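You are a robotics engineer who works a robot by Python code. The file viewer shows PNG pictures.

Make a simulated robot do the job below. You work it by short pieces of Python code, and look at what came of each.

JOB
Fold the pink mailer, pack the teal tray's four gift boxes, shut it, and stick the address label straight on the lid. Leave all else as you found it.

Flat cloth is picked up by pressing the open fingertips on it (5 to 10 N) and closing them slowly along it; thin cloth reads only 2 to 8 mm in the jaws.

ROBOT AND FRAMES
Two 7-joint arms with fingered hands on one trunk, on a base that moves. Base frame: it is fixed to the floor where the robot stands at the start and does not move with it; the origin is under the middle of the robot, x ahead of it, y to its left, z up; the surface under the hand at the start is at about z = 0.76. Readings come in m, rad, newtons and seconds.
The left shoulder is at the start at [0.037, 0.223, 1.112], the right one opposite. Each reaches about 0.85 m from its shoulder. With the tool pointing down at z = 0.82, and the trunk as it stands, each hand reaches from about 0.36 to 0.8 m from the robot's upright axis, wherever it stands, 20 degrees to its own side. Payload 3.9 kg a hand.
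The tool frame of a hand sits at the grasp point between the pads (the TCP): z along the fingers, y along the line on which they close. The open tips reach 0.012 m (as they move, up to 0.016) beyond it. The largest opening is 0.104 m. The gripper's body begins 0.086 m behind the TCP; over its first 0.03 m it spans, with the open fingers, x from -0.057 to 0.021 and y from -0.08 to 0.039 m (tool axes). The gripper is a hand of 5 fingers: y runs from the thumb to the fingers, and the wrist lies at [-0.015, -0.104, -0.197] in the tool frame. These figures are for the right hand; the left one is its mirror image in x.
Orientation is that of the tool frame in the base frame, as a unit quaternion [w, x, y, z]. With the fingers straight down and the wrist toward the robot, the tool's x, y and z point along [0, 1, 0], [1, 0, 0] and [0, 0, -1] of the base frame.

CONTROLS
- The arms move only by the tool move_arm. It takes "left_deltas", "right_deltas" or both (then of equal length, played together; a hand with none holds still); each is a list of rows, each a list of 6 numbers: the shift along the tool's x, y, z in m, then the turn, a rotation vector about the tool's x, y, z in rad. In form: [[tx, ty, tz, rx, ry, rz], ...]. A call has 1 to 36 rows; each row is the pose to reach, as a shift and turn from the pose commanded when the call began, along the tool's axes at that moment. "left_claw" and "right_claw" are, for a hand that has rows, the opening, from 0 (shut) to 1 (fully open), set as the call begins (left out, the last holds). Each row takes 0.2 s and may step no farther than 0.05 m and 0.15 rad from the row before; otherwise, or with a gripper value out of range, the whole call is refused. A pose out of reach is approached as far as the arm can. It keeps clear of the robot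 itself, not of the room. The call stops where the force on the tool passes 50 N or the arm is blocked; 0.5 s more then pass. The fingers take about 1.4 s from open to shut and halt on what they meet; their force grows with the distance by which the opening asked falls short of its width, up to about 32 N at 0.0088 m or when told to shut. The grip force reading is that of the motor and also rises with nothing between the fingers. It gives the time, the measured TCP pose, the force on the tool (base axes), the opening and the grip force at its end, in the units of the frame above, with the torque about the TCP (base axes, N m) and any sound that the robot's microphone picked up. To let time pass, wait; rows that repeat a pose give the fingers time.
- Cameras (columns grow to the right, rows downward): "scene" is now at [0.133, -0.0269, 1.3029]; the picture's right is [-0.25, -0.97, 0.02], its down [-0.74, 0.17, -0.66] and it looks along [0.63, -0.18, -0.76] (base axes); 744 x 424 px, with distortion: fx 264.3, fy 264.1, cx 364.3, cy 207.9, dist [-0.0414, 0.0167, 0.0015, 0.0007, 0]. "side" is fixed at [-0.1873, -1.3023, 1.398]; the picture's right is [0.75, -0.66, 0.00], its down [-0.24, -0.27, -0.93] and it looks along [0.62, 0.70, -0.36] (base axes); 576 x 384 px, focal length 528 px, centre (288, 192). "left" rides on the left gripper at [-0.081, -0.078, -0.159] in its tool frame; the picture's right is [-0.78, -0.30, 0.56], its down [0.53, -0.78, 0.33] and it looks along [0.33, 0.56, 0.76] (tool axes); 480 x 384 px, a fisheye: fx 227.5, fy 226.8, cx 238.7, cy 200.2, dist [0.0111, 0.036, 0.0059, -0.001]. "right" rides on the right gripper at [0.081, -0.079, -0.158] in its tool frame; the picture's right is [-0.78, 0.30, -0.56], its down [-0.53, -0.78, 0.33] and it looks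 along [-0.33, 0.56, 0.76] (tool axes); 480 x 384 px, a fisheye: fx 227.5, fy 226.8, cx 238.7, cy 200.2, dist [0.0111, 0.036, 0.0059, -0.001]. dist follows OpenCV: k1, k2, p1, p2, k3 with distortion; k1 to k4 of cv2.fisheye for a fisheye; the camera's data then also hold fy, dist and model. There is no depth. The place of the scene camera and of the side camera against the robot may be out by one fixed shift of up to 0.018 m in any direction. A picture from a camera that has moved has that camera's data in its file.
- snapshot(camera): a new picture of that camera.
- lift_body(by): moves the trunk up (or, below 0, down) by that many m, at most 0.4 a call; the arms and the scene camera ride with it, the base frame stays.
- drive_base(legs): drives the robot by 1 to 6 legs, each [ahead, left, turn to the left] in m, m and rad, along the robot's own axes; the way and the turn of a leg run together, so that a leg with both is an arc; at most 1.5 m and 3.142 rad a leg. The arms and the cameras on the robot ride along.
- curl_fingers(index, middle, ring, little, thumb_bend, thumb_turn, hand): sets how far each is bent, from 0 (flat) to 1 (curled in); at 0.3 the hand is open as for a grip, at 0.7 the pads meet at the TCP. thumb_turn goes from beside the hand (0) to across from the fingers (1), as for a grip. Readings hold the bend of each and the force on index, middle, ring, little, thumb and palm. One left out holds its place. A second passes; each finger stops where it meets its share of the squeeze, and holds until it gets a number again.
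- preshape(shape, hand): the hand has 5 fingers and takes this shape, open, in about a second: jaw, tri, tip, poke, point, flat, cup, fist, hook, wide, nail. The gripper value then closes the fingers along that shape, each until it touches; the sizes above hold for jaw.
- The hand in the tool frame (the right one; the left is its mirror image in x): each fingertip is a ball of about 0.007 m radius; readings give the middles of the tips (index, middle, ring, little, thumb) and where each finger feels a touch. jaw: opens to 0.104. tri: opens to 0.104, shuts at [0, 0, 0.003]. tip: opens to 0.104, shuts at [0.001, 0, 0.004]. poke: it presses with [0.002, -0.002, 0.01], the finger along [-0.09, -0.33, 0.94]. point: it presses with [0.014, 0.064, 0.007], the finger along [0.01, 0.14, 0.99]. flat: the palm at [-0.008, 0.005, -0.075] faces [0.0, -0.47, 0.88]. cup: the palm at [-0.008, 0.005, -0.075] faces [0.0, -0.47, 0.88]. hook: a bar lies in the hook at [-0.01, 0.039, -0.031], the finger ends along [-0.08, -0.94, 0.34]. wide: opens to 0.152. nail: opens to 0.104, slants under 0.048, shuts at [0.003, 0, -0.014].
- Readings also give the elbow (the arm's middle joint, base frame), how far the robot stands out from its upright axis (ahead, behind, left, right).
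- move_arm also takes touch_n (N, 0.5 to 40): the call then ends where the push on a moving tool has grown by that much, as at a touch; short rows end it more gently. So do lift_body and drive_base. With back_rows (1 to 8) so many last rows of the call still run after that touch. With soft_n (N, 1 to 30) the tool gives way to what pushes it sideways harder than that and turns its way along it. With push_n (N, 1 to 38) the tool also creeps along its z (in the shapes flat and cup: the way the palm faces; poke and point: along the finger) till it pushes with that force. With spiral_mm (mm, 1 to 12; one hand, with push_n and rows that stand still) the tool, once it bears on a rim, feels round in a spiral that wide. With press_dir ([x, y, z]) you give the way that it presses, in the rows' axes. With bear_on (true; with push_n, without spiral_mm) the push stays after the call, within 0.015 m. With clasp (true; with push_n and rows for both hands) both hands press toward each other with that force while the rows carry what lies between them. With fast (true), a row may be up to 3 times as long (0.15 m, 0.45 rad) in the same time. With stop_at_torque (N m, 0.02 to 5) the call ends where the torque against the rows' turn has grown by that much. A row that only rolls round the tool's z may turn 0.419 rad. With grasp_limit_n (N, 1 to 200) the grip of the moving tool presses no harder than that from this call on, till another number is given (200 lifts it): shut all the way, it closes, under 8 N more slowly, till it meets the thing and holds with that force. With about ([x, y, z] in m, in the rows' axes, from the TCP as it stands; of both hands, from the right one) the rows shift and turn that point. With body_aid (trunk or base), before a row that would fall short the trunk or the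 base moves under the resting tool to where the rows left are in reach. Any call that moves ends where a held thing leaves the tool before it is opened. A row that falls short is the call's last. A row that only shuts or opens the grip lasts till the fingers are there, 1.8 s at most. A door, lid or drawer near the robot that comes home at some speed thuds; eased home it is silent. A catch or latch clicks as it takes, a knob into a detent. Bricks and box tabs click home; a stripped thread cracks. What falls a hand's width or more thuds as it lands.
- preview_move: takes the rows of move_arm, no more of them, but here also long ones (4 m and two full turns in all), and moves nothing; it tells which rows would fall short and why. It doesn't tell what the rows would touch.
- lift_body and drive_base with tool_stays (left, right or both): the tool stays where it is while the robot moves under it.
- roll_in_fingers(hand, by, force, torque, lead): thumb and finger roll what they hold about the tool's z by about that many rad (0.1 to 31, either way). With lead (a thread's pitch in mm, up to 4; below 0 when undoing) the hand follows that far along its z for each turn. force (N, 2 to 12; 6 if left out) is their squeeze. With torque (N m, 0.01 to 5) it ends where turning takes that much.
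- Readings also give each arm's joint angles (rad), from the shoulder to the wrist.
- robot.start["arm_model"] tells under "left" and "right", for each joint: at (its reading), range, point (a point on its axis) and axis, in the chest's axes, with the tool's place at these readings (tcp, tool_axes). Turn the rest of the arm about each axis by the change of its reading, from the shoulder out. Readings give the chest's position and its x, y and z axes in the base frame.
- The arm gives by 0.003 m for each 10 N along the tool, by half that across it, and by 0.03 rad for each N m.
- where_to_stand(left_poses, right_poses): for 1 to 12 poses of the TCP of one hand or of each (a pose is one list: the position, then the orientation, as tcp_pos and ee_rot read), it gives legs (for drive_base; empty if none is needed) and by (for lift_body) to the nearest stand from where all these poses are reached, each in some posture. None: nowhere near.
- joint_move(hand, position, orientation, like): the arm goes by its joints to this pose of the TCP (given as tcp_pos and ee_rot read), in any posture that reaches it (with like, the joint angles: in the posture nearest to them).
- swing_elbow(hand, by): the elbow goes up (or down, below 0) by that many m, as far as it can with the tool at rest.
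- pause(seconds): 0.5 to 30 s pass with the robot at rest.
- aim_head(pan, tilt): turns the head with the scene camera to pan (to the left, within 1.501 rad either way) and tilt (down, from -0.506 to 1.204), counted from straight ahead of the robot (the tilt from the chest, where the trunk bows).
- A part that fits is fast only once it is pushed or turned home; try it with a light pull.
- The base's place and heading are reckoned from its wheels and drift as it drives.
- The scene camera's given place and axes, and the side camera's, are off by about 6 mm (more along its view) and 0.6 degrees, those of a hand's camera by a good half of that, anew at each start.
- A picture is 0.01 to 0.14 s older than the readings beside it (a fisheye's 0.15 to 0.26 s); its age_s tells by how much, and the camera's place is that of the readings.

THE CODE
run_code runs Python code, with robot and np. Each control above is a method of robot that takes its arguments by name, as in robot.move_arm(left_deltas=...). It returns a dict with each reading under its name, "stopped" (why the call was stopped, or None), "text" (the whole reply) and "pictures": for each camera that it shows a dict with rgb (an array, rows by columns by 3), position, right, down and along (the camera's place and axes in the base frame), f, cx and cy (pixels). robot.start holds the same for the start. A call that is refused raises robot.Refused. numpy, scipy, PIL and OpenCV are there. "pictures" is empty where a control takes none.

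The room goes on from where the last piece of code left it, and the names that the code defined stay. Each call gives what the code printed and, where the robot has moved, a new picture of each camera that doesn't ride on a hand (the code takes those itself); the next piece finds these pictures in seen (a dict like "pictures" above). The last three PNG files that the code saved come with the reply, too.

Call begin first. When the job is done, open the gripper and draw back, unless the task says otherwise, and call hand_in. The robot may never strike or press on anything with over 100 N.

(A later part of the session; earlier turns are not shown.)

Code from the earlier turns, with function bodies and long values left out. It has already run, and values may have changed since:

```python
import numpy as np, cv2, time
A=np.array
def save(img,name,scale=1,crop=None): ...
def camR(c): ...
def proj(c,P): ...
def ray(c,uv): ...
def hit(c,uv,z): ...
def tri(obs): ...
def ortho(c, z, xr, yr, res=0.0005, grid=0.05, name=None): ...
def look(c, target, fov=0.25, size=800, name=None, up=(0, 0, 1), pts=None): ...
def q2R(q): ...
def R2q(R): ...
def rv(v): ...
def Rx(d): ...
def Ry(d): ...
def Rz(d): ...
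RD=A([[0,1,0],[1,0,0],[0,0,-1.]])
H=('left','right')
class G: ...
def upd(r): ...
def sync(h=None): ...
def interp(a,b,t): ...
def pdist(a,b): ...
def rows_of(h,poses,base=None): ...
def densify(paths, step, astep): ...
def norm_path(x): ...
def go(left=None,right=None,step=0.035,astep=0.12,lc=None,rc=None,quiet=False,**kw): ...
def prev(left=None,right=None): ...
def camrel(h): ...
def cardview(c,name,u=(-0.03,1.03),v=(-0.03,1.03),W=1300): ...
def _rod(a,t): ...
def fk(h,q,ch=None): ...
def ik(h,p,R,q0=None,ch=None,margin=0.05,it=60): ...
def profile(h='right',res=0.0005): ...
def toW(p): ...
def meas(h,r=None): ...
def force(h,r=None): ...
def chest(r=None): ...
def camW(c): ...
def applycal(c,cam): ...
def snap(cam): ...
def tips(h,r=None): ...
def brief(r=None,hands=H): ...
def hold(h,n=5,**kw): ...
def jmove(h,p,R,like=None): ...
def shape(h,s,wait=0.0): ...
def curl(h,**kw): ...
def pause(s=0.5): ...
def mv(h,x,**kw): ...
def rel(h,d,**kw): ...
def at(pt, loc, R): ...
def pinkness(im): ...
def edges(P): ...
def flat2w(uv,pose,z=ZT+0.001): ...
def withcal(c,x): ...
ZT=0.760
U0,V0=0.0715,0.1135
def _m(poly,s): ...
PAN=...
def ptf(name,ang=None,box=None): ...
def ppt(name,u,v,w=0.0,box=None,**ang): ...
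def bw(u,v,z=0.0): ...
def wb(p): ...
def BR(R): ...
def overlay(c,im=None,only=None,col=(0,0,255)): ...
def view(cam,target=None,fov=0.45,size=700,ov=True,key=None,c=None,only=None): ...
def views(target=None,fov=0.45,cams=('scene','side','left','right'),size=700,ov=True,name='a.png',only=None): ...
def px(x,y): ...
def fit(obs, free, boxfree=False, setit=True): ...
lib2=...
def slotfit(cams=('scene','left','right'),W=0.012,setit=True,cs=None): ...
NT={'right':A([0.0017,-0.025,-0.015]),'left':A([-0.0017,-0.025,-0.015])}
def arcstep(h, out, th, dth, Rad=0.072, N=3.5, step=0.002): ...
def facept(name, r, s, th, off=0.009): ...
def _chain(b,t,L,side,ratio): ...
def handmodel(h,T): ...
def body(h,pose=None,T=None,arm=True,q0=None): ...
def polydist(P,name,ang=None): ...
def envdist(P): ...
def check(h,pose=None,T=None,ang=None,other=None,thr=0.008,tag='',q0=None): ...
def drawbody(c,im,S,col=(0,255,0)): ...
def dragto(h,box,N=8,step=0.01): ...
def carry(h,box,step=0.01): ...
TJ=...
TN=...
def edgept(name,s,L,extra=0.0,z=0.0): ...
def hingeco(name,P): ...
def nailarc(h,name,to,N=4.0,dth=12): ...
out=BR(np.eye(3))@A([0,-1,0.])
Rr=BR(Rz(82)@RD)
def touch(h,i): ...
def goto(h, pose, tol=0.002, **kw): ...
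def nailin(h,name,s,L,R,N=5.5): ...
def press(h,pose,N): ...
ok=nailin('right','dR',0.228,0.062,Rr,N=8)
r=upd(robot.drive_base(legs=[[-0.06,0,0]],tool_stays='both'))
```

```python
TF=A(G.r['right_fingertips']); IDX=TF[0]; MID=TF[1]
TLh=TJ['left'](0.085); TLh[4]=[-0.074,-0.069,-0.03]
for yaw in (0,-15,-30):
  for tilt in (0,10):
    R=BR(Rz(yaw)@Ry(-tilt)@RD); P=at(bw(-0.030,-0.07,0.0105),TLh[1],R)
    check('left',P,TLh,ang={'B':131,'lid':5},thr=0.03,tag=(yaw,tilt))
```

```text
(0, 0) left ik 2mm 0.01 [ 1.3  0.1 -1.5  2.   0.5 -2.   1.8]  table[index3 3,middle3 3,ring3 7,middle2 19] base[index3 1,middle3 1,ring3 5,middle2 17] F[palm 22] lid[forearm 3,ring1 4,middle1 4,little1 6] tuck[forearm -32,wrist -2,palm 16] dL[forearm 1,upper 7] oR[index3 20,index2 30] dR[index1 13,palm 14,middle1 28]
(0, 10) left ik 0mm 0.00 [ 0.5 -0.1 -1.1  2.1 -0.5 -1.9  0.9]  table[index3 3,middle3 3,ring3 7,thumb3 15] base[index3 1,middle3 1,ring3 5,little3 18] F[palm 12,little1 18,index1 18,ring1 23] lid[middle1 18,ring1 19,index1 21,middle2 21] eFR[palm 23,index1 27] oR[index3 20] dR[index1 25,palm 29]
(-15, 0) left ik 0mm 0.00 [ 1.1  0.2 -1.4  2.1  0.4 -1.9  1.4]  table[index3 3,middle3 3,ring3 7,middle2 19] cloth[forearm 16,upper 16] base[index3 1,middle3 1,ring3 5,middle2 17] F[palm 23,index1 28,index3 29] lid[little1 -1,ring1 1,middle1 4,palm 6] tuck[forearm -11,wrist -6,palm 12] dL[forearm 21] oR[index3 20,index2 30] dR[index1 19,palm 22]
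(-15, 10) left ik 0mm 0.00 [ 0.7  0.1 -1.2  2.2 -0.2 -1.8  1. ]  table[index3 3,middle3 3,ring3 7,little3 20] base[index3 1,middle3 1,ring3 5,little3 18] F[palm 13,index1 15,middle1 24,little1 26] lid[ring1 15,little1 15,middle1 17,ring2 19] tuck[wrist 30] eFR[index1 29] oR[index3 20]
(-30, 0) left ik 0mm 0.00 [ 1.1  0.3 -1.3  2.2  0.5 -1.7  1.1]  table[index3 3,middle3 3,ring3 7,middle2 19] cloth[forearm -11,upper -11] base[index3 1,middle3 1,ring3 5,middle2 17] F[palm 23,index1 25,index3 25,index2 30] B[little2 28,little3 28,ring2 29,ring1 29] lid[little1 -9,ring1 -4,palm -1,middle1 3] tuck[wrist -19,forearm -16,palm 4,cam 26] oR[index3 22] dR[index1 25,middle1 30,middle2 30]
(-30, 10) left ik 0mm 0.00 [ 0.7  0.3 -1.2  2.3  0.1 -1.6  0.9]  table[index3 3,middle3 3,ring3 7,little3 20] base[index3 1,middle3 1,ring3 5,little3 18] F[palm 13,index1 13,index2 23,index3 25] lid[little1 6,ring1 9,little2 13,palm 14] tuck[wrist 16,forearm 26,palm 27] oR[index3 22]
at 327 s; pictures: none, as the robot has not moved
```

```python
r=upd(robot.lift_body(by=0.05,tool_stays='both')); sync(); print(chest()[0])
RH=BR(Rz(-8)@Ry(-13)@RD); PH=at(bw(-0.030,-0.07,0.0105),TLh[1],RH); bl=body('left',PH,TLh)
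check('left',PH,TLh,ang={'B':131,'lid':5},thr=0.02)
Rf=BR(Rz(76)@Ry(-18)@RD)
def backpt(r,v,th,off): return ppt('B',U0+r,v,-off,B=th)
print('index-middle', Rf@(IDX-MID))
for v in (-0.19,-0.15,-0.135):
    check('right',at(bw(0.236,v,0.0095),MID,Rf),TF,other=bl,tag=v,thr=0.004)
SW=[(5,0.147,-0.135,0.014),(10,0.147,-0.115,0.016),(15,0.147,-0.095,0.018),(25,0.14,-0.088,0.016),(40,0.125,-0.088,0.013),(55,0.105,-0.088,0.012),(70,0.09,-0.088,0.011),(85,0.085,-0.088,0.010),(100,0.075,-0.088,0.010),(110,0.065,-0.085,0.010),(120,0.06,-0.085,0.010),(131,0.06,-0.085,0.01)]
for th,r_,v,off in SW:
    check('right',at(backpt(r_,v,th,off),IDX,Rf),TF,other=bl,tag=th,ang={'B':th},thr=0.006)
```

```text
[0.0204 0.0019 1.1208]
 left ik 0mm 0.00 [ 0.4  0.1 -1.1  2.  -0.5 -1.6  0.9]  table[index3 3,middle3 3,ring3 7,little3 19] base[index3 1,middle3 1,ring3 5,little3 18] F[palm 9,index1 13,little1 18,middle1 20] oR[index3 20]
index-middle [-0.0241 -0.0064  0.0018]
-0.19 right ik 61mm 0.04 [ 1.1  0.3 -0.4  0.4  1.5 -1.4 -1.7]  table[middle3 2,ring3 3,index3 3] tray[thumb3 3,thumb2 15,thumb1 16] card[palm 0,little1 17] other[upper-cam 117]
-0.15 right ik 50mm 0.03 [ 1.1  0.3 -0.5  0.4  1.5 -1.4 -1.7]  table[middle3 2,ring3 3,index3 3] card[palm 18] dR[middle2 -8,middle3 -8,index2 -4,index3 -4] other[upper-cam 105]
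-0.135 right ik 47mm 0.03 [ 1.1  0.3 -0.5  0.4  1.5 -1.4 -1.7]  table[middle3 2,ring3 3,index3 3] dR[index3 -8,middle3 -7,ring3 -7,ring2 -6] other[upper-cam 101]
5 right ik 56mm 0.03 [ 1.1  0.3 -0.5  0.4  1.5 -1.3 -1.7]  table[middle3 -10,ring3 -9,index3 -8,little3 -4] card[palm 15,wrist 20] dR[middle1 0,middle2 0,index1 1,index2 1] other[upper-cam 96]
10 right ik 48mm 0.03 [ 1.1  0.2 -0.5  0.4  1.5 -1.3 -1.7]  table[middle3 1,ring3 2,index3 3] dR[index1 -6,index2 -6,middle1 -5,middle2 -5] other[upper-cam 93]
15 right ik 40mm 0.02 [ 1.1  0.2 -0.5  0.4  1.5 -1.3 -1.6]  lid[index2 -6,index3 -6,middle2 -4,middle3 0] dR[index1 -9,middle1 -9,middle2 -9,index2 -8] other[upper-cam 89]
25 right ik 20mm 0.02 [ 1.2  0.2 -0.5  0.4  1.5 -1.3 -1.6]  lid[index2 -8,index3 -8,middle2 -4,middle3 3] dR[index1 -10,middle1 -9,middle2 -8,index2 -5] other[upper-cam 94]
40 right ik 0mm 0.00 [ 1.1  0.3 -0.5  0.6  1.6 -1.4 -1.5]  lid[index2 -8,index3 -8,middle2 -3,middle1 4] dR[index1 -9,middle1 -6,middle2 -6,index2 -4] other[upper-cam 103]
55 right ik 0mm 0.00 [ 1.   0.4 -0.6  0.9  1.6 -1.3 -1.3]  lid[index2 -7,index3 -7,middle2 3,middle1 5] dR[index1 -9,index2 -7,index3 -2,middle1 2] other[upper-cam 120]
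70 right ik 0mm 0.00 [ 0.9  0.5 -0.6  1.1  1.6 -1.3 -1.2]  lid[index2 -8,index3 -5] dR[index1 -8,index2 -8,index3 -1] other[thumb3-index1 116]
85 right ik 0mm 0.00 [ 0.8  0.5 -0.6  1.3  1.6 -1.3 -1.2]  lid[index2 -4,index3 -2] dR[index2 -4,index1 -2,index3 1] other[index3-middle1 103]
100 right ik 0mm 0.00 [ 0.7  0.6 -0.5  1.4  1.6 -1.3 -1.1]  B[index3 2] lid[index3 1,index2 1] dR[index2 1,index3 4,index1 6] other[index3-middle1 82]
110 right ik 0mm 0.00 [ 0.7  0.6 -0.5  1.4  1.6 -1.3 -1.1]  B[index3 1] lid[index3 3,index2 5] dR[index2 5] other[index3-middle1 70]
120 right ik 0mm 0.00 [ 0.7  0.6 -0.5  1.4  1.6 -1.2 -1.1]  B[index3 1] lid[index3 5] other[index3-middle2 61]
131 right ik 0mm 0.00 [ 0.6  0.6 -0.5  1.5  1.6 -1.2 -1.1]  B[index3 1] other[index3-middle2 51]
at 329 s; pictures: scene, side
```

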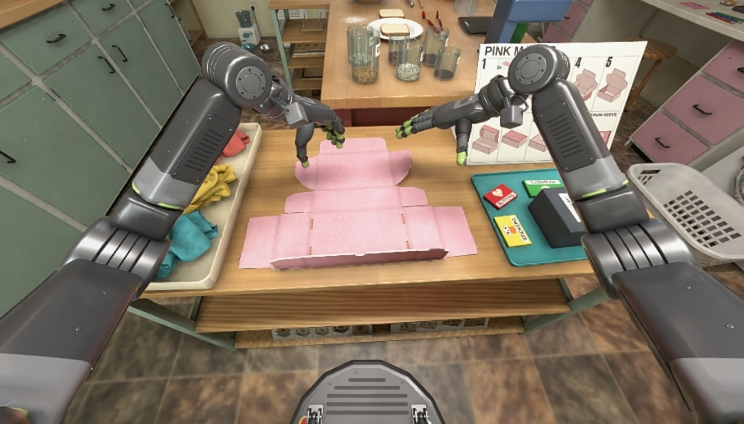

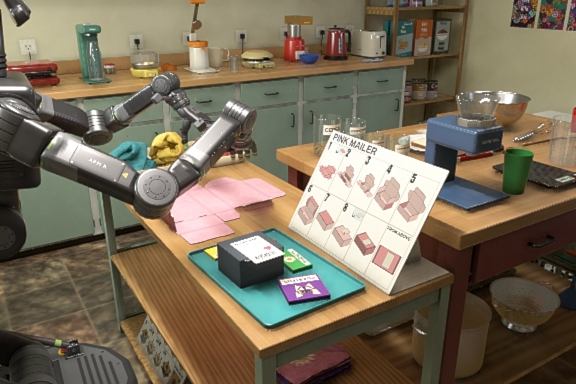

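```python
def Rfl(yaw,a=17): return BR(Rz(yaw)@Ry(-a)@RD)
for u,v in ((0.205,-0.185),(0.215,-0.16),(0.222,-0.145)):
    check('right',at(bw(u,v,0.0095),MID,Rfl(50)),TF,other=bl,tag=v,thr=0.004)
SW=[(10,0.14,-0.115,0.014,52),(15,0.14,-0.095,0.021,55),(25,0.135,-0.088,0.024,62),(40,0.125,-0.088,0.021,70),(55,0.105,-0.088,0.018,78),(70,0.09,-0.088,0.016,82),(85,0.085,-0.088,0.013,84),(100,0.075,-0.088,0.010,84),(110,0.065,-0.085,0.009,84),(120,0.06,-0.085,0.009,84),(131,0.06,-0.085,0.009,84)]
for th,r_,v,off,yaw in SW:
    P=at(backpt(r_,v,th,off),IDX,Rfl(yaw)); 
    check('right',P,TF,other=bl,tag=(th,round((P[0]+P[1]@MID)[2]-ZT,4)),ang={'B':th,'dR':35},thr=0.006)
```

```text
-0.185 right ik 0mm 0.00 [ 0.7  0.5 -0.4  1.1  1.4 -1.  -1.1]  table[middle3 2,ring3 3,index3 4] disp[wrist 3,forearm 10] other[thumb3-index2 135]
-0.16 right ik 0mm 0.00 [ 0.7  0.4 -0.4  1.1  1.4 -1.  -1.1]  table[middle3 2,ring3 3,index3 4] dR[index3 -2,middle3 -1,middle2 -1,index2 3] other[thumb3-index3 115]
-0.145 right ik 0mm 0.00 [ 0.7  0.4 -0.4  1.1  1.4 -1.  -1. ]  table[middle3 2,ring3 3,index3 4] dR[index3 -7,middle3 -7,middle2 -6,index2 -3] other[thumb3-index3 105]
(10, np.float64(0.0096)) right ik 0mm 0.00 [ 0.8  0.4 -0.5  1.   1.4 -1.  -1.1]  table[middle3 2,ring3 3,index3 4] dR[index1 -6,index2 -6,index3 0,middle1 0] other[thumb3-index3 100]
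(15, np.float64(0.015)) right ik 0mm 0.00 [ 0.9  0.3 -0.5  0.9  1.4 -1.  -1.1]  lid[index2 -4,index3 -4,middle2 2,middle3 3] dR[index1 -9,index2 -9,middle1 -4,middle2 -4] other[thumb3-index2 95]
(25, np.float64(0.0344)) right ik 0mm 0.00 [ 0.9  0.3 -0.5  0.8  1.4 -1.1 -1.2]  lid[index2 -7,index3 -1,middle2 0] dR[index1 -9,index2 -8,middle1 -3,middle2 -3] other[upper-cam 97]
(40, np.float64(0.0633)) right ik 0mm 0.00 [ 1.   0.3 -0.5  0.8  1.5 -1.3 -1.3]  lid[index2 -8,index3 -2,middle2 3,middle1 5] dR[index1 -9,index2 -9,index3 1,middle1 2] other[upper-cam 106]
(55, np.float64(0.0747)) right ik 0mm 0.00 [ 1.   0.4 -0.6  0.8  1.6 -1.4 -1.4]  lid[index2 -5,index3 -1] dR[index2 -5,index1 -4,index3 1] other[upper-cam 115]
(70, np.float64(0.0782)) right ik 0mm 0.00 [ 1.   0.4 -0.6  0.9  1.6 -1.4 -1.4]  lid[index2 -2,index3 1] dR[index2 -2,index1 2,index3 3] other[upper-cam 125]
(85, np.float64(0.0826)) right ik 0mm 0.00 [ 0.9  0.5 -0.6  1.1  1.7 -1.4 -1.3]  lid[index2 1,index3 3] dR[index2 1,index3 4] other[index3-middle1 106]
(100, np.float64(0.0747)) right ik 0mm 0.00 [ 0.9  0.5 -0.6  1.2  1.7 -1.4 -1.3]  B[index3 2] lid[index3 1,index2 4] dR[index2 4,index3 5] other[index3-middle1 82]
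(110, np.float64(0.0632)) right ik 0mm 0.00 [ 0.8  0.5 -0.6  1.2  1.7 -1.4 -1.3]  B[index3 0] lid[index3 2,index2 5] other[index3-middle1 69]
(120, np.float64(0.0555)) right ik 0mm 0.00 [ 0.8  0.5 -0.6  1.3  1.7 -1.3 -1.3]  B[index3 0] lid[index3 5] other[index3-middle2 60]
(131, np.float64(0.0502)) right ik 0mm 0.00 [ 0.8  0.6 -0.6  1.3  1.7 -1.3 -1.3]  B[index3 0] other[index3-middle2 50]
at 329 s; pictures: none, as the robot has not moved
```

```python
goto('right',at(bw(0.205,-0.18,0.08),MID,Rfl(50,14)))
goto('left',(PH[0]+A([0.0,0,0.11]),PH[1]),lc=0.82)
curl('left',thumb_bend=0.1,thumb_turn=0.5); pause(0.6); print(G.r['left_fingertips'],G.r['left_joint angles'])
TLh=A(G.r['left_fingertips']); PH=at(bw(-0.031,-0.07,0.0105),TLh[1],RH)
check('left',PH,TLh,ang={'B':131,'lid':5},thr=0.02)
goto('left',(PH[0]+A([0,0,0.02]),PH[1])); mv('left',(PH[0]+A([0,0,0.003]),PH[1]),quiet=True)
DOWN=lambda h: [float(v) for v in G.cmd[h][1].T@A([0,0,-1.])]
r=hold('left',8,push_n=16,bear_on=True,press_dir=DOWN('left')); sync('left'); brief(hands=['left']); print(wb(tips('left')))
goto('right',at(bw(0.205,-0.18,0.02),MID,Rfl(50,14))); mv('right',at(bw(0.205,-0.18,0.011),MID,Rfl(50,14)))
print(wb(tips('right')))
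slotfit()
views(target=bw(0.1,-0.1,0.02),fov=0.45,ov=True)
```

```text
[[-0.0058, 0.0488, 0.0039], [0.0113, 0.0497, 0.0043], [0.0271, 0.05, 0.0006], [0.0421, 0.0481, -0.0152], [-0.0132, -0.0759, -0.0065]] [0.686, -0.002, -1.131, 2.178, -0.25, -1.993, 0.953]
 left ik 0mm 0.00 [ 0.4  0.1 -1.1  2.  -0.5 -1.6  1. ]  table[middle3 3,index3 3,ring3 6] base[middle3 1,index3 1,ring3 5,little3 20] F[palm 10,index1 12,little1 18,middle1 19] oR[index3 20]
t=339.6 stopped=None
 left p=[ 0.3986 -0.0562  0.7583] F=[-3.7  0.3 14.7] w=0.1198 ff=[2.5, 11.3, 0.0, 0.4, 0.1, 0.0]
  left_mean force: [-2.86, 1.57, 11.27] | left_still pressing with: 16 | left_touch: [[-0.0064, 0.0488, 0.0084], [0.0113, 0.0518, 0.0098], -, [0.0467, 0.0164, -0.0712], -] | right_mean force: [0.03, -0.22, -0.03]
[[-0.0326 -0.0869  0.0066]
 [-0.0282 -0.0697  0.0099]
 [-0.029  -0.0545  0.0108]
 [-0.031  -0.0377  0.0253]
 [-0.1618 -0.1206 -0.0034]]
t=342.2 stopped=None
 right p=[ 0.6259 -0.2133  0.7271] F=[-0.2  0.7 -0.4] w=0.1651 ff=[0.1, 0.0, 0.1, 0.1, 0.0, 0.1]
  left_still pressing with: 16 | left_touch: [[-0.0068, 0.0522, 0.0095], [0.0116, 0.0528, 0.0089], -, [0.0466, 0.0157, -0.073], -]
[[ 0.1818 -0.1725  0.0145]
 [ 0.2058 -0.179   0.0121]
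 [ 0.2156 -0.1998  0.0138]
 [ 0.218  -0.2327  0.0199]
 [ 0.0119 -0.2261  0.041 ]]
slotfit n=3 box=[0.4749 0.0217] yaw=4.0 res=[3.3 0.2 3.2]
at 342 s; pictures: scene, side, a.png
```

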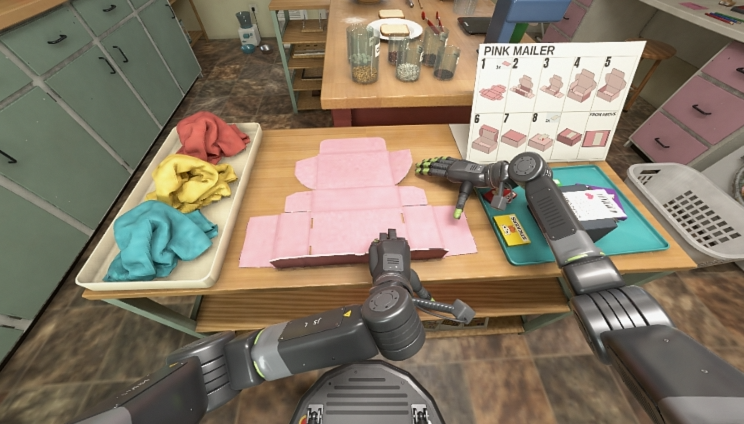

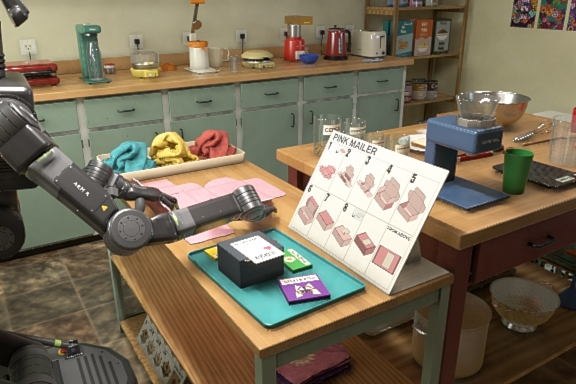

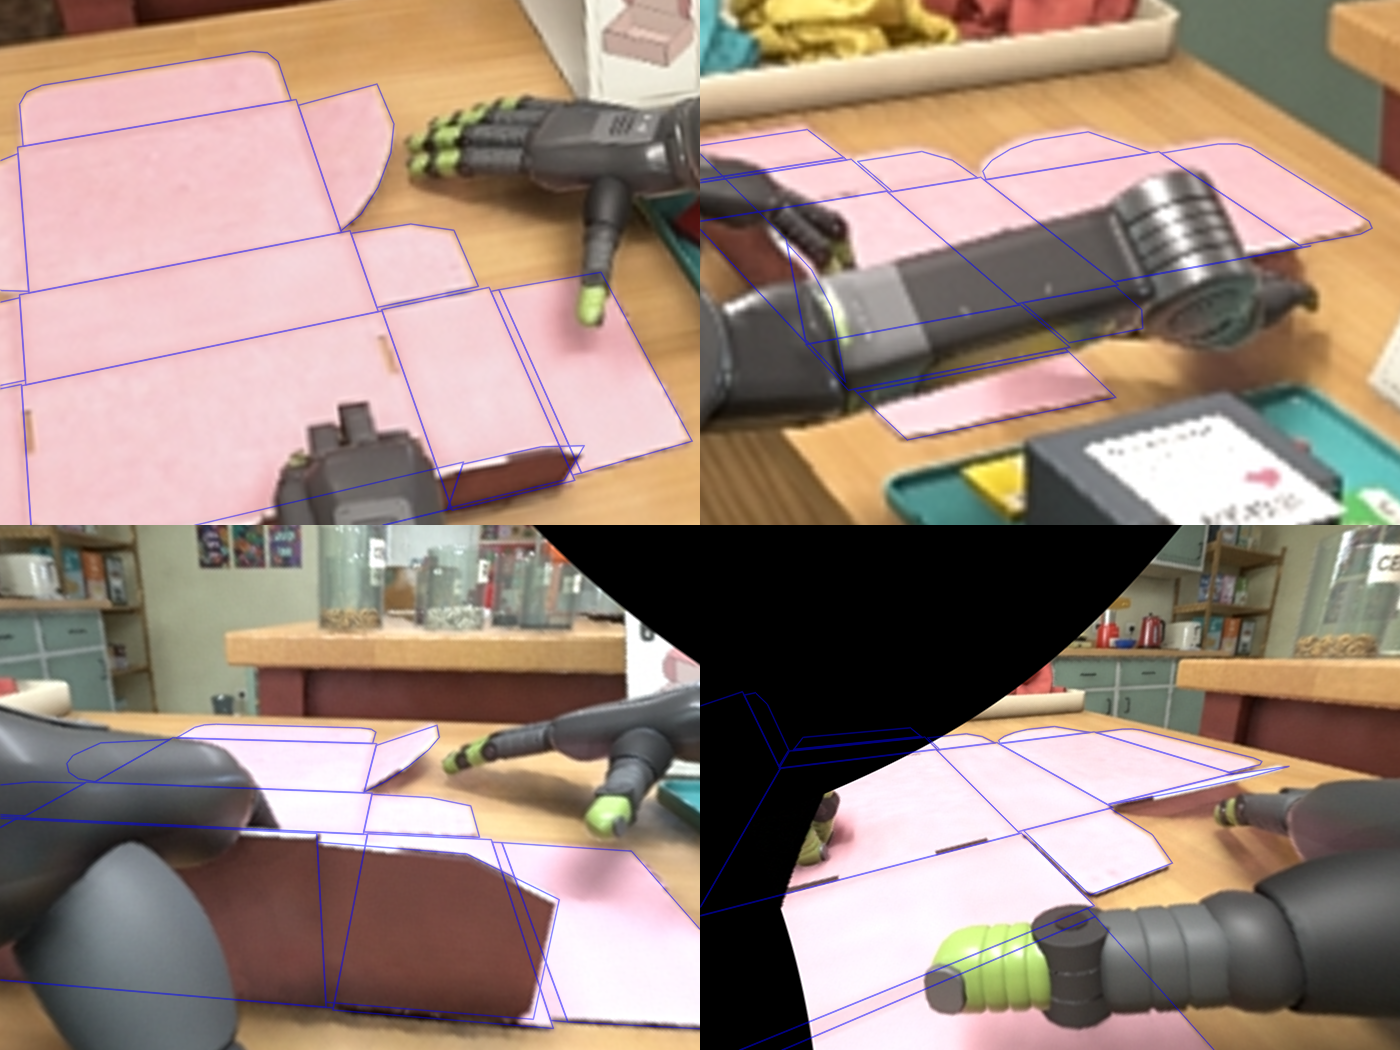

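```python
for th,r_,v,off,yaw in SW[3:]:
    P=at(backpt(r_,v,th,off),IDX,Rfl(yaw)); print(th,wb(P[0]+P[1]@TF[4]))
r=mv('right',[at(bw(0.215,-0.16,0.010),MID,Rfl(50,17)),at(bw(0.222,-0.145,0.010),MID,Rfl(50,17))],step=0.006)
r=mv('right',[at(backpt(r_,v,th,off),IDX,Rfl(yaw)) for th,r_,v,off,yaw in SW[:2]],step=0.006,astep=0.04)
r=mv('right',[at(backpt(r_,v,th,off),IDX,Rfl(yaw)) for th,r_,v,off,yaw in SW[2:4]],step=0.008,astep=0.04)
G.ang['B']=42; G.ang['dR']=30
views(target=bw(0.1,-0.05,0.06),fov=0.5,ov=True)
```

```text
40 [ 0.0391 -0.1953  0.085 ]
55 [ 0.0211 -0.214   0.0964]
70 [ 0.0011 -0.2224  0.0998]
85 [-0.0196 -0.2264  0.1043]
100 [-0.0432 -0.2264  0.0963]
110 [-0.0538 -0.2234  0.0849]
120 [-0.0622 -0.2234  0.0772]
131 [-0.0725 -0.2234  0.0719]
t=344.3 stopped=None
 right p=[ 0.6432 -0.1784  0.7221] F=[-1.2 -0.1 -0.6] w=0.1652 ff=[0.8, 0.1, 0.0, 0.0, 0.1, 0.1]
  left_still pressing with: 16 | left_touch: [[-0.0072, 0.0534, 0.0082], [0.0133, 0.0536, 0.009], -, [0.047, 0.0151, -0.0729], -] | right_touch: [[0.0141, 0.0897, -0.0418], -, -, -, -]
t=346.8 stopped=None
 right p=[ 0.6604 -0.1365  0.7241] F=[ 0.2 -1.2 -2. ] w=0.1651 ff=[0.6, 1.3, 0.0, 0.0, 0.0, 0.0]
  left_still pressing with: 16 | left_touch: [[-0.0072, 0.0536, 0.0085], [0.0136, 0.0551, 0.0086], -, -, -] | right_touch: [[0.0149, 0.056, -0.0635], [-0.0065, 0.1121, -0.0292], -, -, -]
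t=348.9 stopped=None
 right p=[ 0.6521 -0.1395  0.7746] F=[ 2.3 -1.1 -1.4] w=0.1593 ff=[2.1, 0.0, 0.1, 0.0, 0.0, 0.1]
  left_still pressing with: 16 | left_touch: [[-0.0058, 0.0551, 0.0081], [0.0109, 0.0561, 0.0077], [0.0308, 0.0531, 0.007], -, -] | right_touch: [[0.0233, 0.0854, -0.0362], -, -, -, -]
at 350 s; pictures: scene, side, a.png
```

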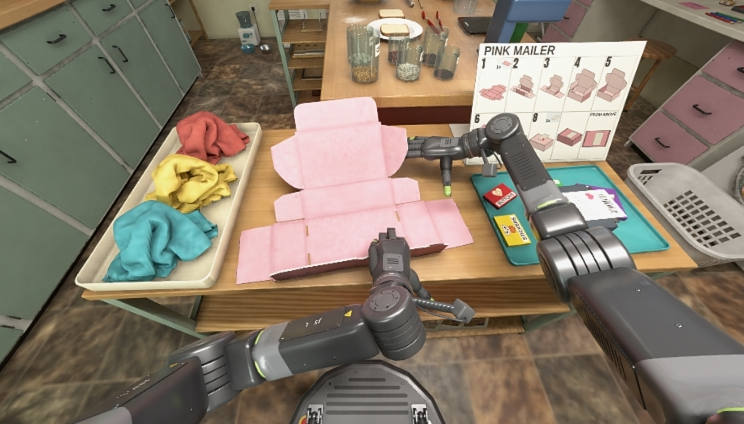

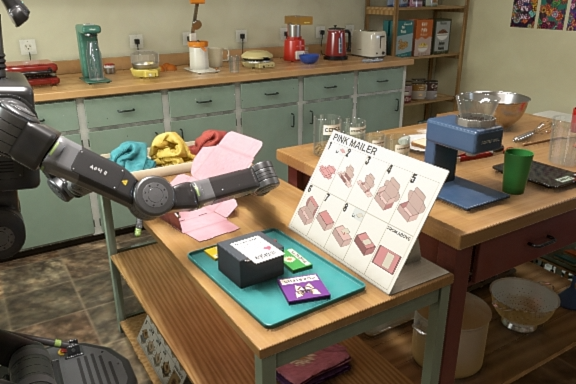

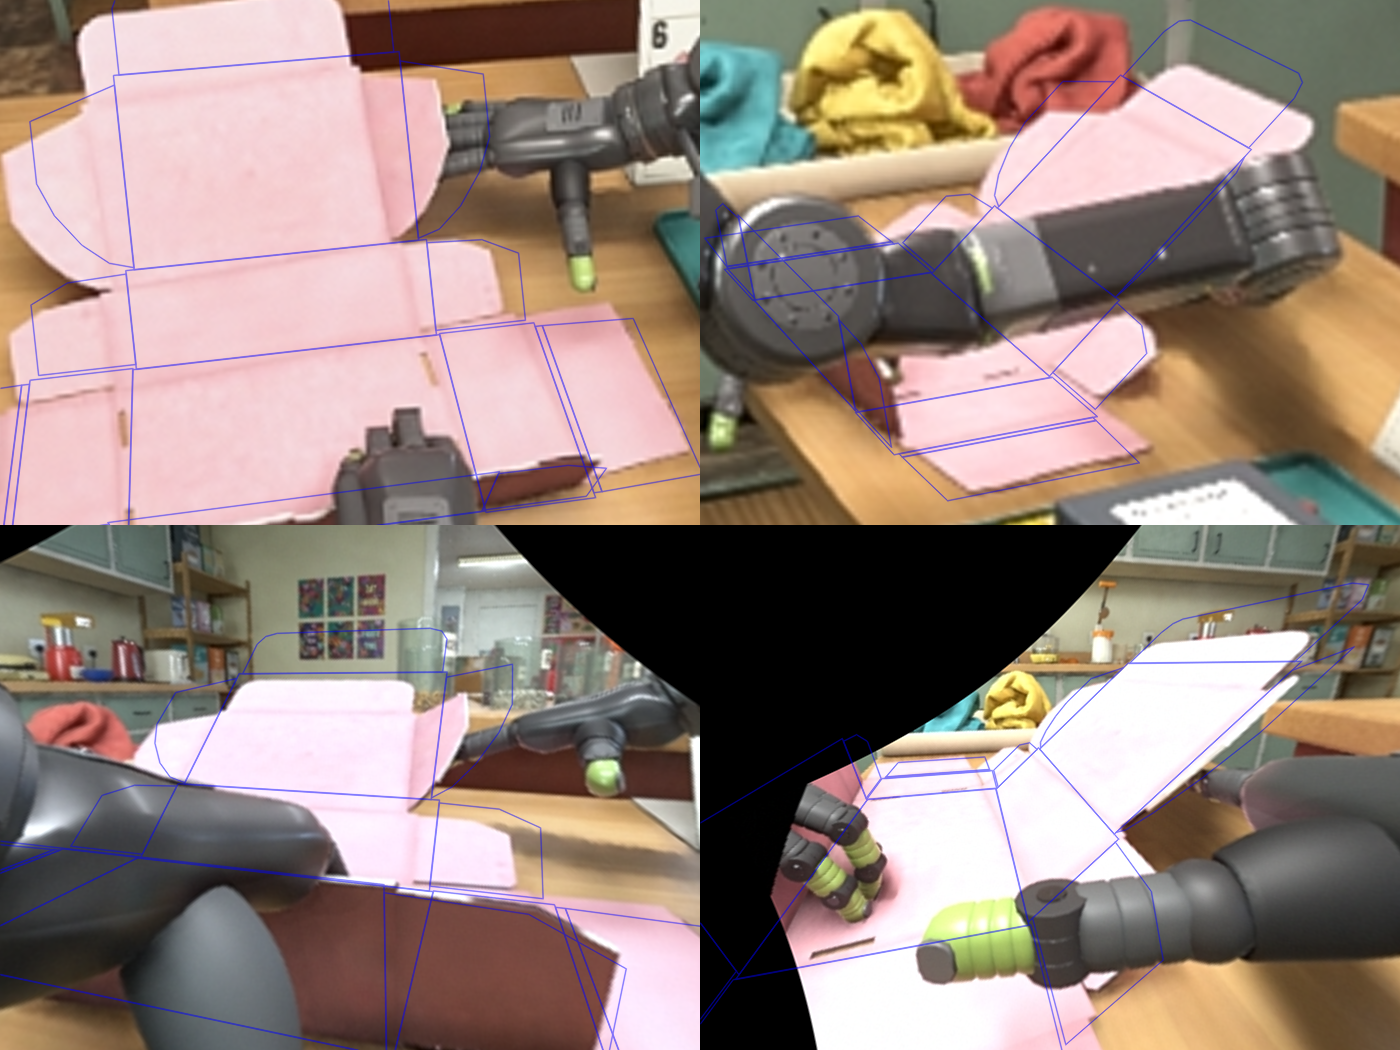

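```python
G.ang['B']=30; G.ang['lid']=5
fit([('base',0.0378,0.108,122,428),('base',0.0378,-0.108,429,369),('iR',0.066,-0.2625,611,304),('iR',-0.066,-0.2625,688,450),('eBR',0.126,-0.18,492,250),('dR',0.257,-0.167,437,79),('lid',0.285,-0.105,357,65),('dL',0.257,0.167,2,155),('dR',0.257,-0.167,466,694),('eBR',0.126,-0.18,511,838),('dR',0.257,-0.167,1298,677),('tuck',0.346,-0.095,1308,634)],['B','lid','dR'],boxfree=True)
slotfit()
print(wb(tips('right')))
R_,t_=ptf('lid'); print((tips('right')-t_)@R_)
views(target=bw(0.1,-0.05,0.06),fov=0.5,ov=True)
```

```text
fit {'B': np.float64(23.8), 'lid': np.float64(17.2), 'dR': np.float64(38.8)} [0.4667 0.0271 0.1643] res [  3.4   3.6  -2.    1.9  -2.7  -1.1   2.8   0.5  -5.6   0.6  -2.    2.2  -0.8   0.9  -3.6   1.3   5.3 -11.3  -2.4  -0.6  -1.4   5.8   9.4  -1.2]
slotfit n=5 box=[0.4684 0.029 ] yaw=11.1 res=[3.  1.  2.4 1.9 2.3]
[[ 0.1676 -0.1202  0.0589]
 [ 0.2018 -0.1207  0.0628]
 [ 0.2154 -0.1394  0.0652]
 [ 0.2248 -0.1712  0.0701]
 [ 0.0219 -0.2104  0.0861]]
[[ 0.1853 -0.1202  0.002 ]
 [ 0.2136 -0.1207 -0.0175]
 [ 0.2255 -0.1394 -0.0245]
 [ 0.2358 -0.1712 -0.027 ]
 [ 0.093  -0.2104  0.1181]]
at 351 s; pictures: a.png
```

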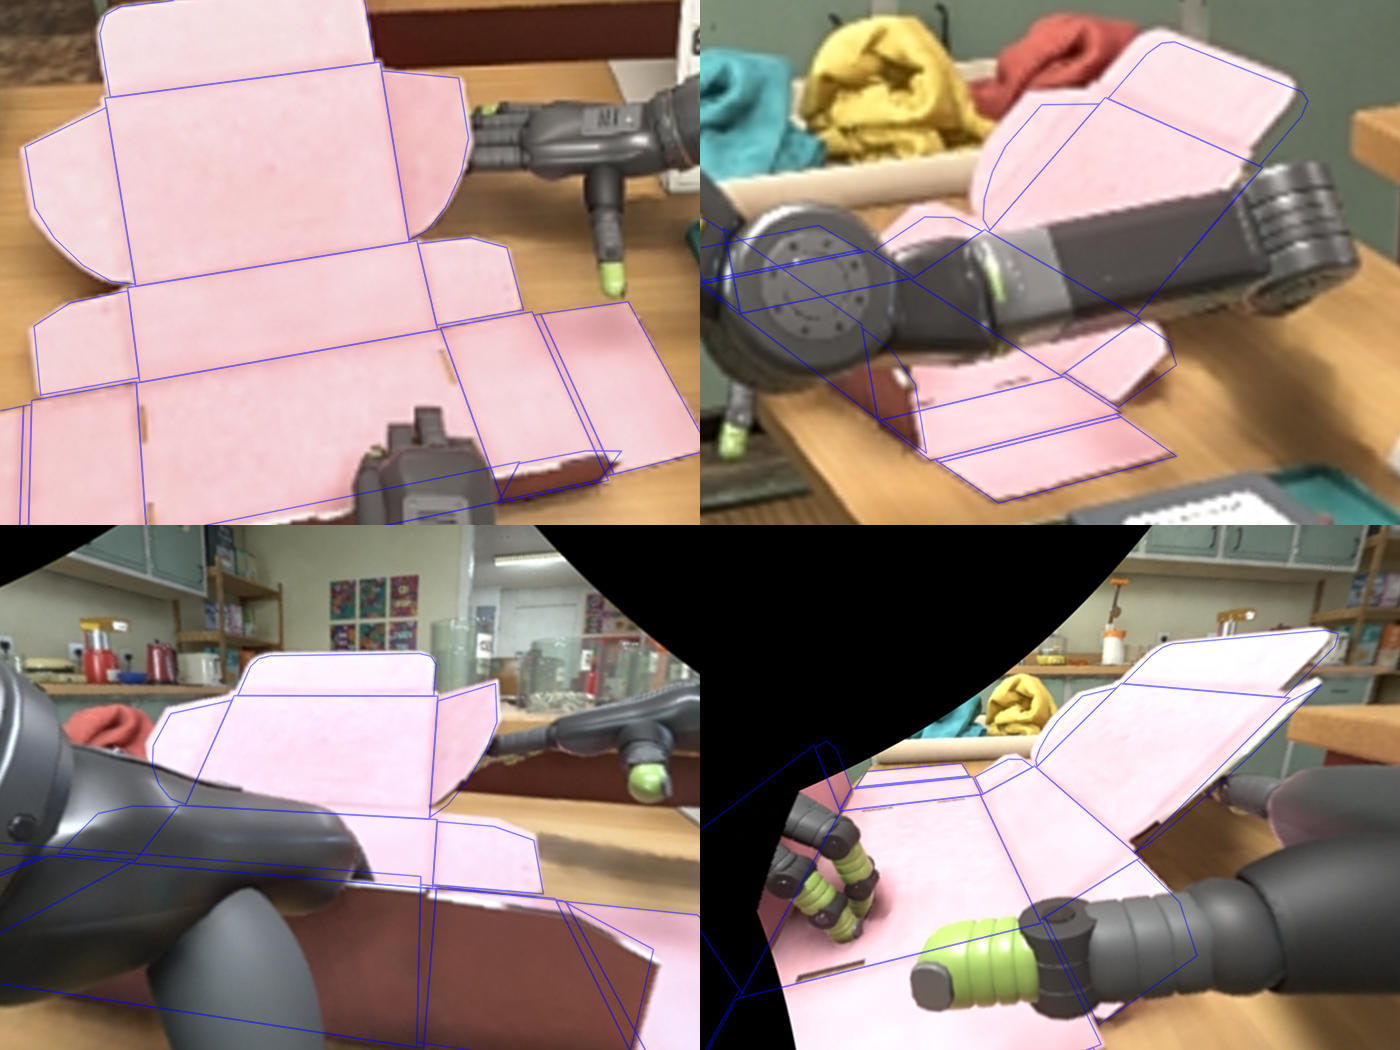

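```python
r=hold('left',6,push_n=24,bear_on=True,press_dir=DOWN('left')); sync('left'); brief(hands=['left'])
def hp(rad,ang,v): return bw(U0+rad*np.cos(np.radians(ang)),v,rad*np.sin(np.radians(ang)))
p,R=G.cmd['right']; q=wb(p+R@IDX); print(q,np.hypot(q[0]-U0,q[2]),np.degrees(np.arctan2(q[2],q[0]-U0)))
path=[at(hp(rad,a,q[1]),IDX,Rfl(y)) for rad,a,y in ((0.117,38,66),(0.113,48,72),(0.108,58,78))]
for P in path: check('right',P,TF,thr=-0.02)
r=mv('right',path,step=0.008,astep=0.04)
slotfit(); G.ang['B']=50
views(target=bw(0.1,-0.05,0.08),fov=0.5,ov=True)
```

```text
t=353.0 stopped=None
 left p=[ 0.3982 -0.0559  0.7543] F=[-5.8  1.7 23.3] w=0.1320 ff=[11.7, 3.1, 3.8, 0.1, 0.1, 5.3]
  left_mean force: [-4.38, 3.53, 22.0] | left_still pressing with: 24 | left_touch: [[-0.0033, 0.0542, 0.0076], [0.0112, 0.0582, 0.0083], [0.032, 0.0542, 0.0075], -, -] | right_mean force: [1.18, -2.08, -1.71] | right_touch: [[0.0178, 0.1029, -0.039], -, -, -, -]
[ 0.1734 -0.1182  0.0653] 0.12099935489188311 32.6396915573587
 right ik 0mm 0.00 [ 1.   0.3 -0.5  0.8  1.5 -1.3 -1.4] 
 right ik 0mm 0.00 [ 1.1  0.3 -0.6  0.7  1.6 -1.4 -1.4] 
 right ik 0mm 0.00 [ 1.1  0.3 -0.6  0.6  1.6 -1.5 -1.5] 
t=355.4 stopped=None
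 right p=[ 0.6302 -0.1462  0.8026] F=[1.4 0.  0.1] w=0.1588 ff=[2.1, 0.0, 0.0, 0.1, 0.0, 0.1]
  left_still pressing with: 24 | left_touch: [[-0.0027, 0.0537, 0.0068], [0.0101, 0.0586, 0.0076], [0.0318, 0.0544, 0.0069], -, -] | right_touch: [[0.0211, 0.0909, -0.0197], -, -, -, -]
slotfit n=5 box=[0.4667 0.0271] yaw=13.0 res=[5.7 2.  6.3 7.1 6.9]
at 356 s; pictures: scene, side, a.png
```

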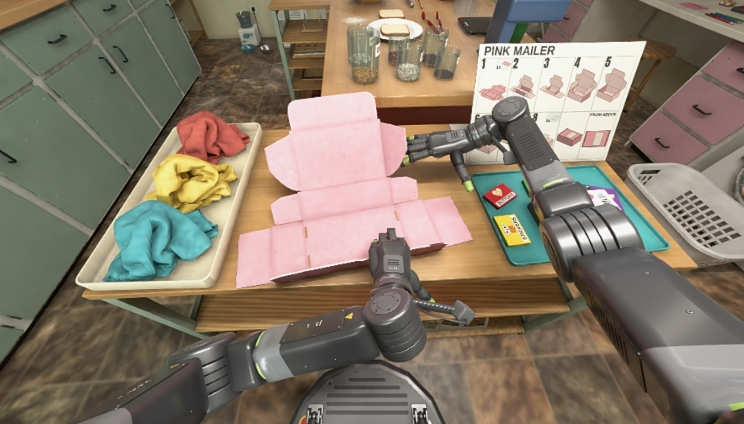

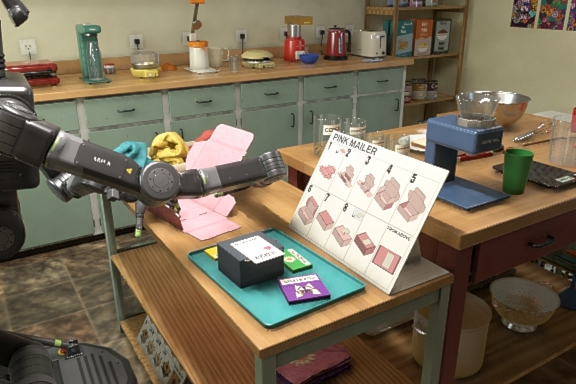

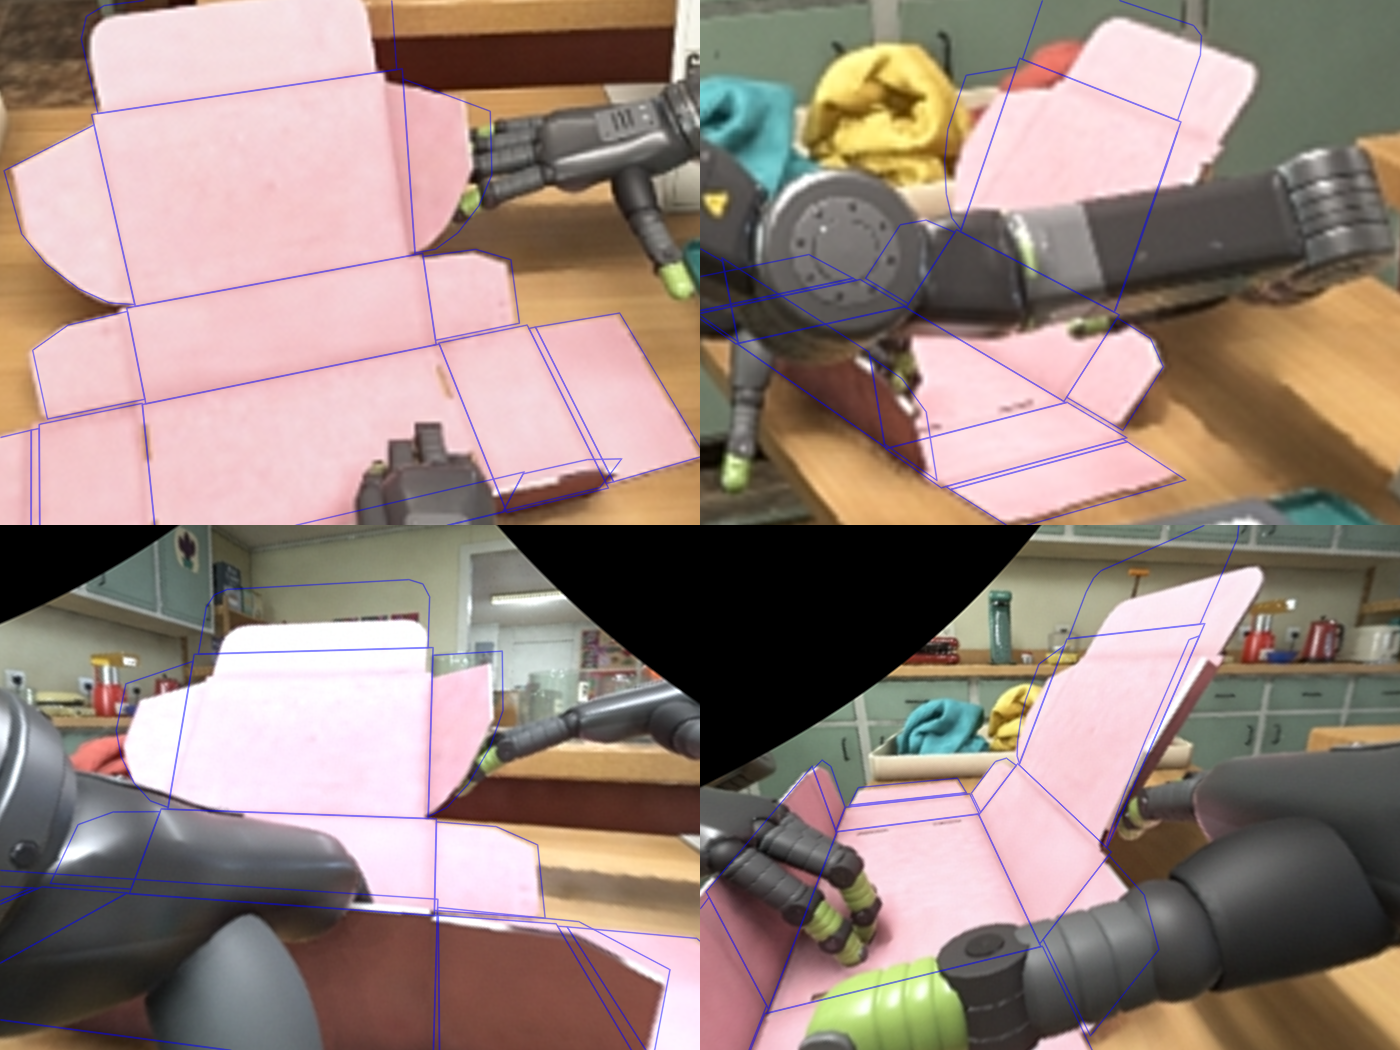

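```python
sync('left'); p,R=G.cmd['left']; tipL=A(G.r['left_fingertips'][1]); 
ax=BR(np.eye(3))@A([0,1,0.]); Rn=rv(ax*np.radians(9))@R
r=mv('left',at(p+R@tipL,tipL,Rn),astep=0.02,push_n=17,bear_on=True,press_dir=DOWN('left')); sync('left'); print(wb(tips('left')))
G.ang['lid']=5
p,R=G.cmd['right']; q=wb(p+R@IDX); print(q,np.hypot(q[0]-U0,q[2]),np.degrees(np.arctan2(q[2],q[0]-U0)))
path=[at(hp(rad,a,v),IDX,Rfl(y)) for rad,a,y,v in ((0.108,68,80,q[1]+0.001),(0.108,78,82,q[1]+0.002),(0.108,88,84,q[1]+0.003))]
r=mv('right',path,step=0.008,astep=0.04)
slotfit(); G.ang['B']=80
views(target=bw(0.05,-0.05,0.1),fov=0.5,ov=True)
```

```text
t=356.8 stopped=stopped in row 4 (left hand): the held thing left the tool; the commanded pose is now the measured one
 left p=[ 0.3994 -0.0548  0.76  ] F=[-2.3  0.4  6.7] w=0.1303 ff=[4.0, 2.1, 0.1, 0.1, 0.0, 0.1]
  left_touch: [[-0.0025, 0.0515, 0.0082], [0.0161, 0.0549, 0.0077], -, -, -] | right_touch: [[0.0198, 0.1066, -0.0306], -, -, -, -] | stopped in row 4 (left hand): the held thing left the tool; the commanded pose is now the measured one
[[-0.0356 -0.0826  0.0101]
 [-0.0295 -0.0676  0.0131]
 [-0.0298 -0.0516  0.0131]
 [-0.0292 -0.0353  0.0261]
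 [-0.1774 -0.1114  0.0116]]
[ 0.1268 -0.121   0.0916] 0.10697678704585491 58.88807032388627
t=358.9 stopped=None
 right p=[ 0.5916 -0.1536  0.8193] F=[0.1 0.  1. ] w=0.1648 ff=[0.0, 0.0, 0.0, 0.0, 0.0, 0.1]
  left_touch: [[-0.004, 0.052, 0.0092], [0.0133, 0.0541, 0.0079], -, -, -]
slotfit: too few 0
at 359 s; pictures: scene, side, a.png
```

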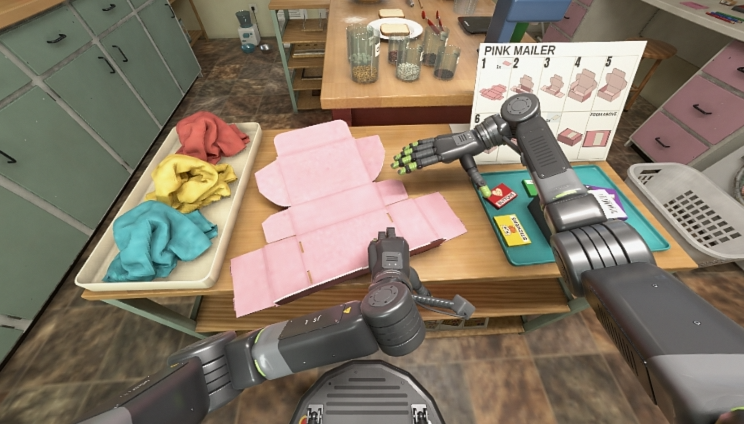

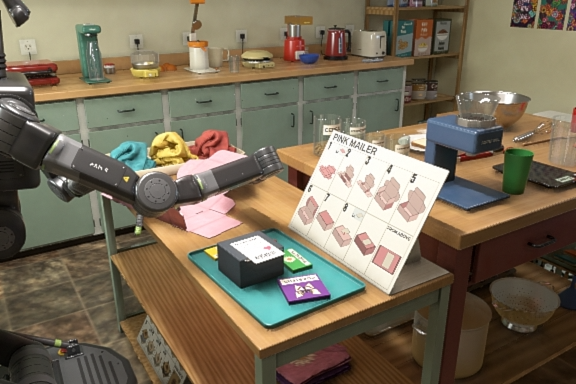

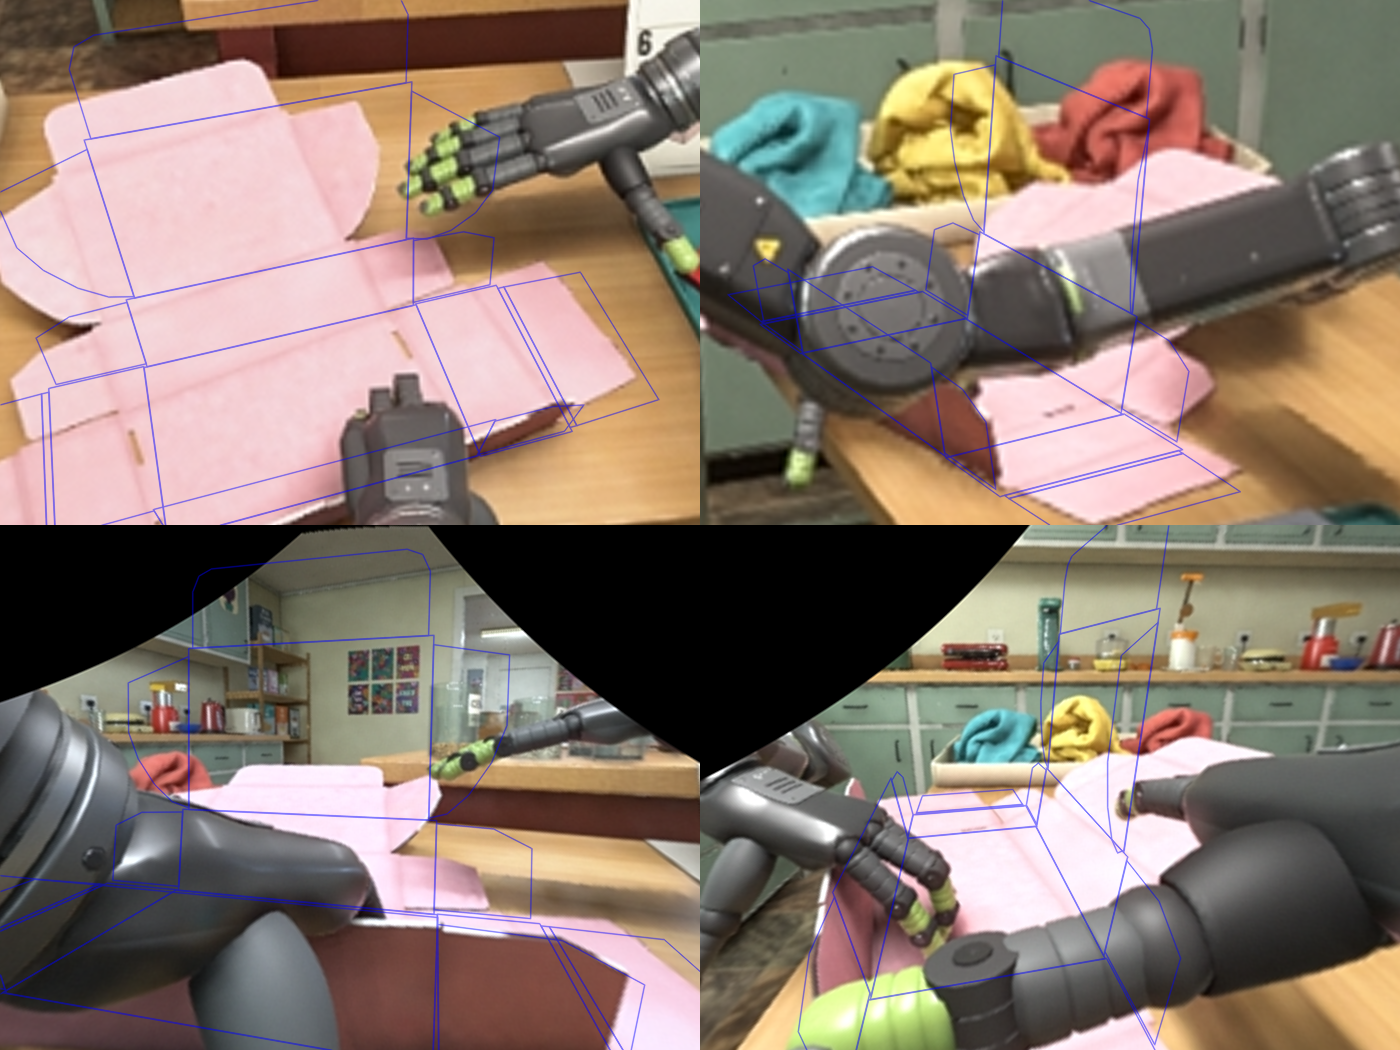

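```python
lib2=lib2.replace("    if not quiet or r['stopped']: brief(r,list(D))\n","    if not quiet or r['stopped']: brief(r,list(D))\n    if r['stopped'] and 'touch_n' not in kw and 'stop_at_torque' not in kw: raise RuntimeError('stopped')\n")
open('/workdir/runs/start0/lib2.py','w').write(lib2)
i=lib2.index('def go('); j=lib2.index('def prev('); exec(lib2[i:j])
G.ang.update(B=20,lid=0,dR=28,F=72)
fit([('base',0.0378,0.108,136,447),('base',0.0378,-0.108,402,344),('iR',0.066,-0.2625,544,263),('iR',-0.066,-0.2625,636,378),('eBR',0.126,-0.18,437,243),('dR',0.257,-0.167,358,102),('lid',0.285,-0.105,291,113),('dR',0.257,-0.167,432,778),('eBR',0.126,-0.18,483,876),('eFR',-0.124,-0.18,629,974),('eFR',-0.124,-0.18,572,404)],['B','lid','dR','F'],boxfree=True)
sync(); go(left=(G.cmd['left'][0]+A([0.0,0,0.10]),G.cmd['left'][1]),right=(G.cmd['right'][0]+A([-0.02,-0.02,0.05]),G.cmd['right'][1]),quiet=True,step=0.015)
go(left=(A([0.45,0.16,0.92]),Rz(-25)@RD),right=(A([0.45,-0.16,0.92]),Rz(25)@RD),quiet=True)
for h in H: shape(h,'poke')
slotfit()
views(target=bw(0.05,0,0.03),fov=0.65,ov=True)
```

```text
fit {'B': np.float64(10.4), 'lid': np.float64(10.5), 'dR': np.float64(37.2), 'F': np.float64(79.2)} [0.4465 0.0352 0.3624] res [ 2.3 -2.8  0.5  2.3  2.5  0.2  3.5  3.5 -4.3 -5.1 -1.7  0.3 -1.2 -0.1  2.4 -0.7 -5.2  2.2 -2.   2.3  3.9 -3.6]
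slotfit n=4 box=[0.4535 0.0393] yaw=20.9 res=[2.1 1.6 1.4 1.2]
at 367 s; pictures: scene, side, a.png
```

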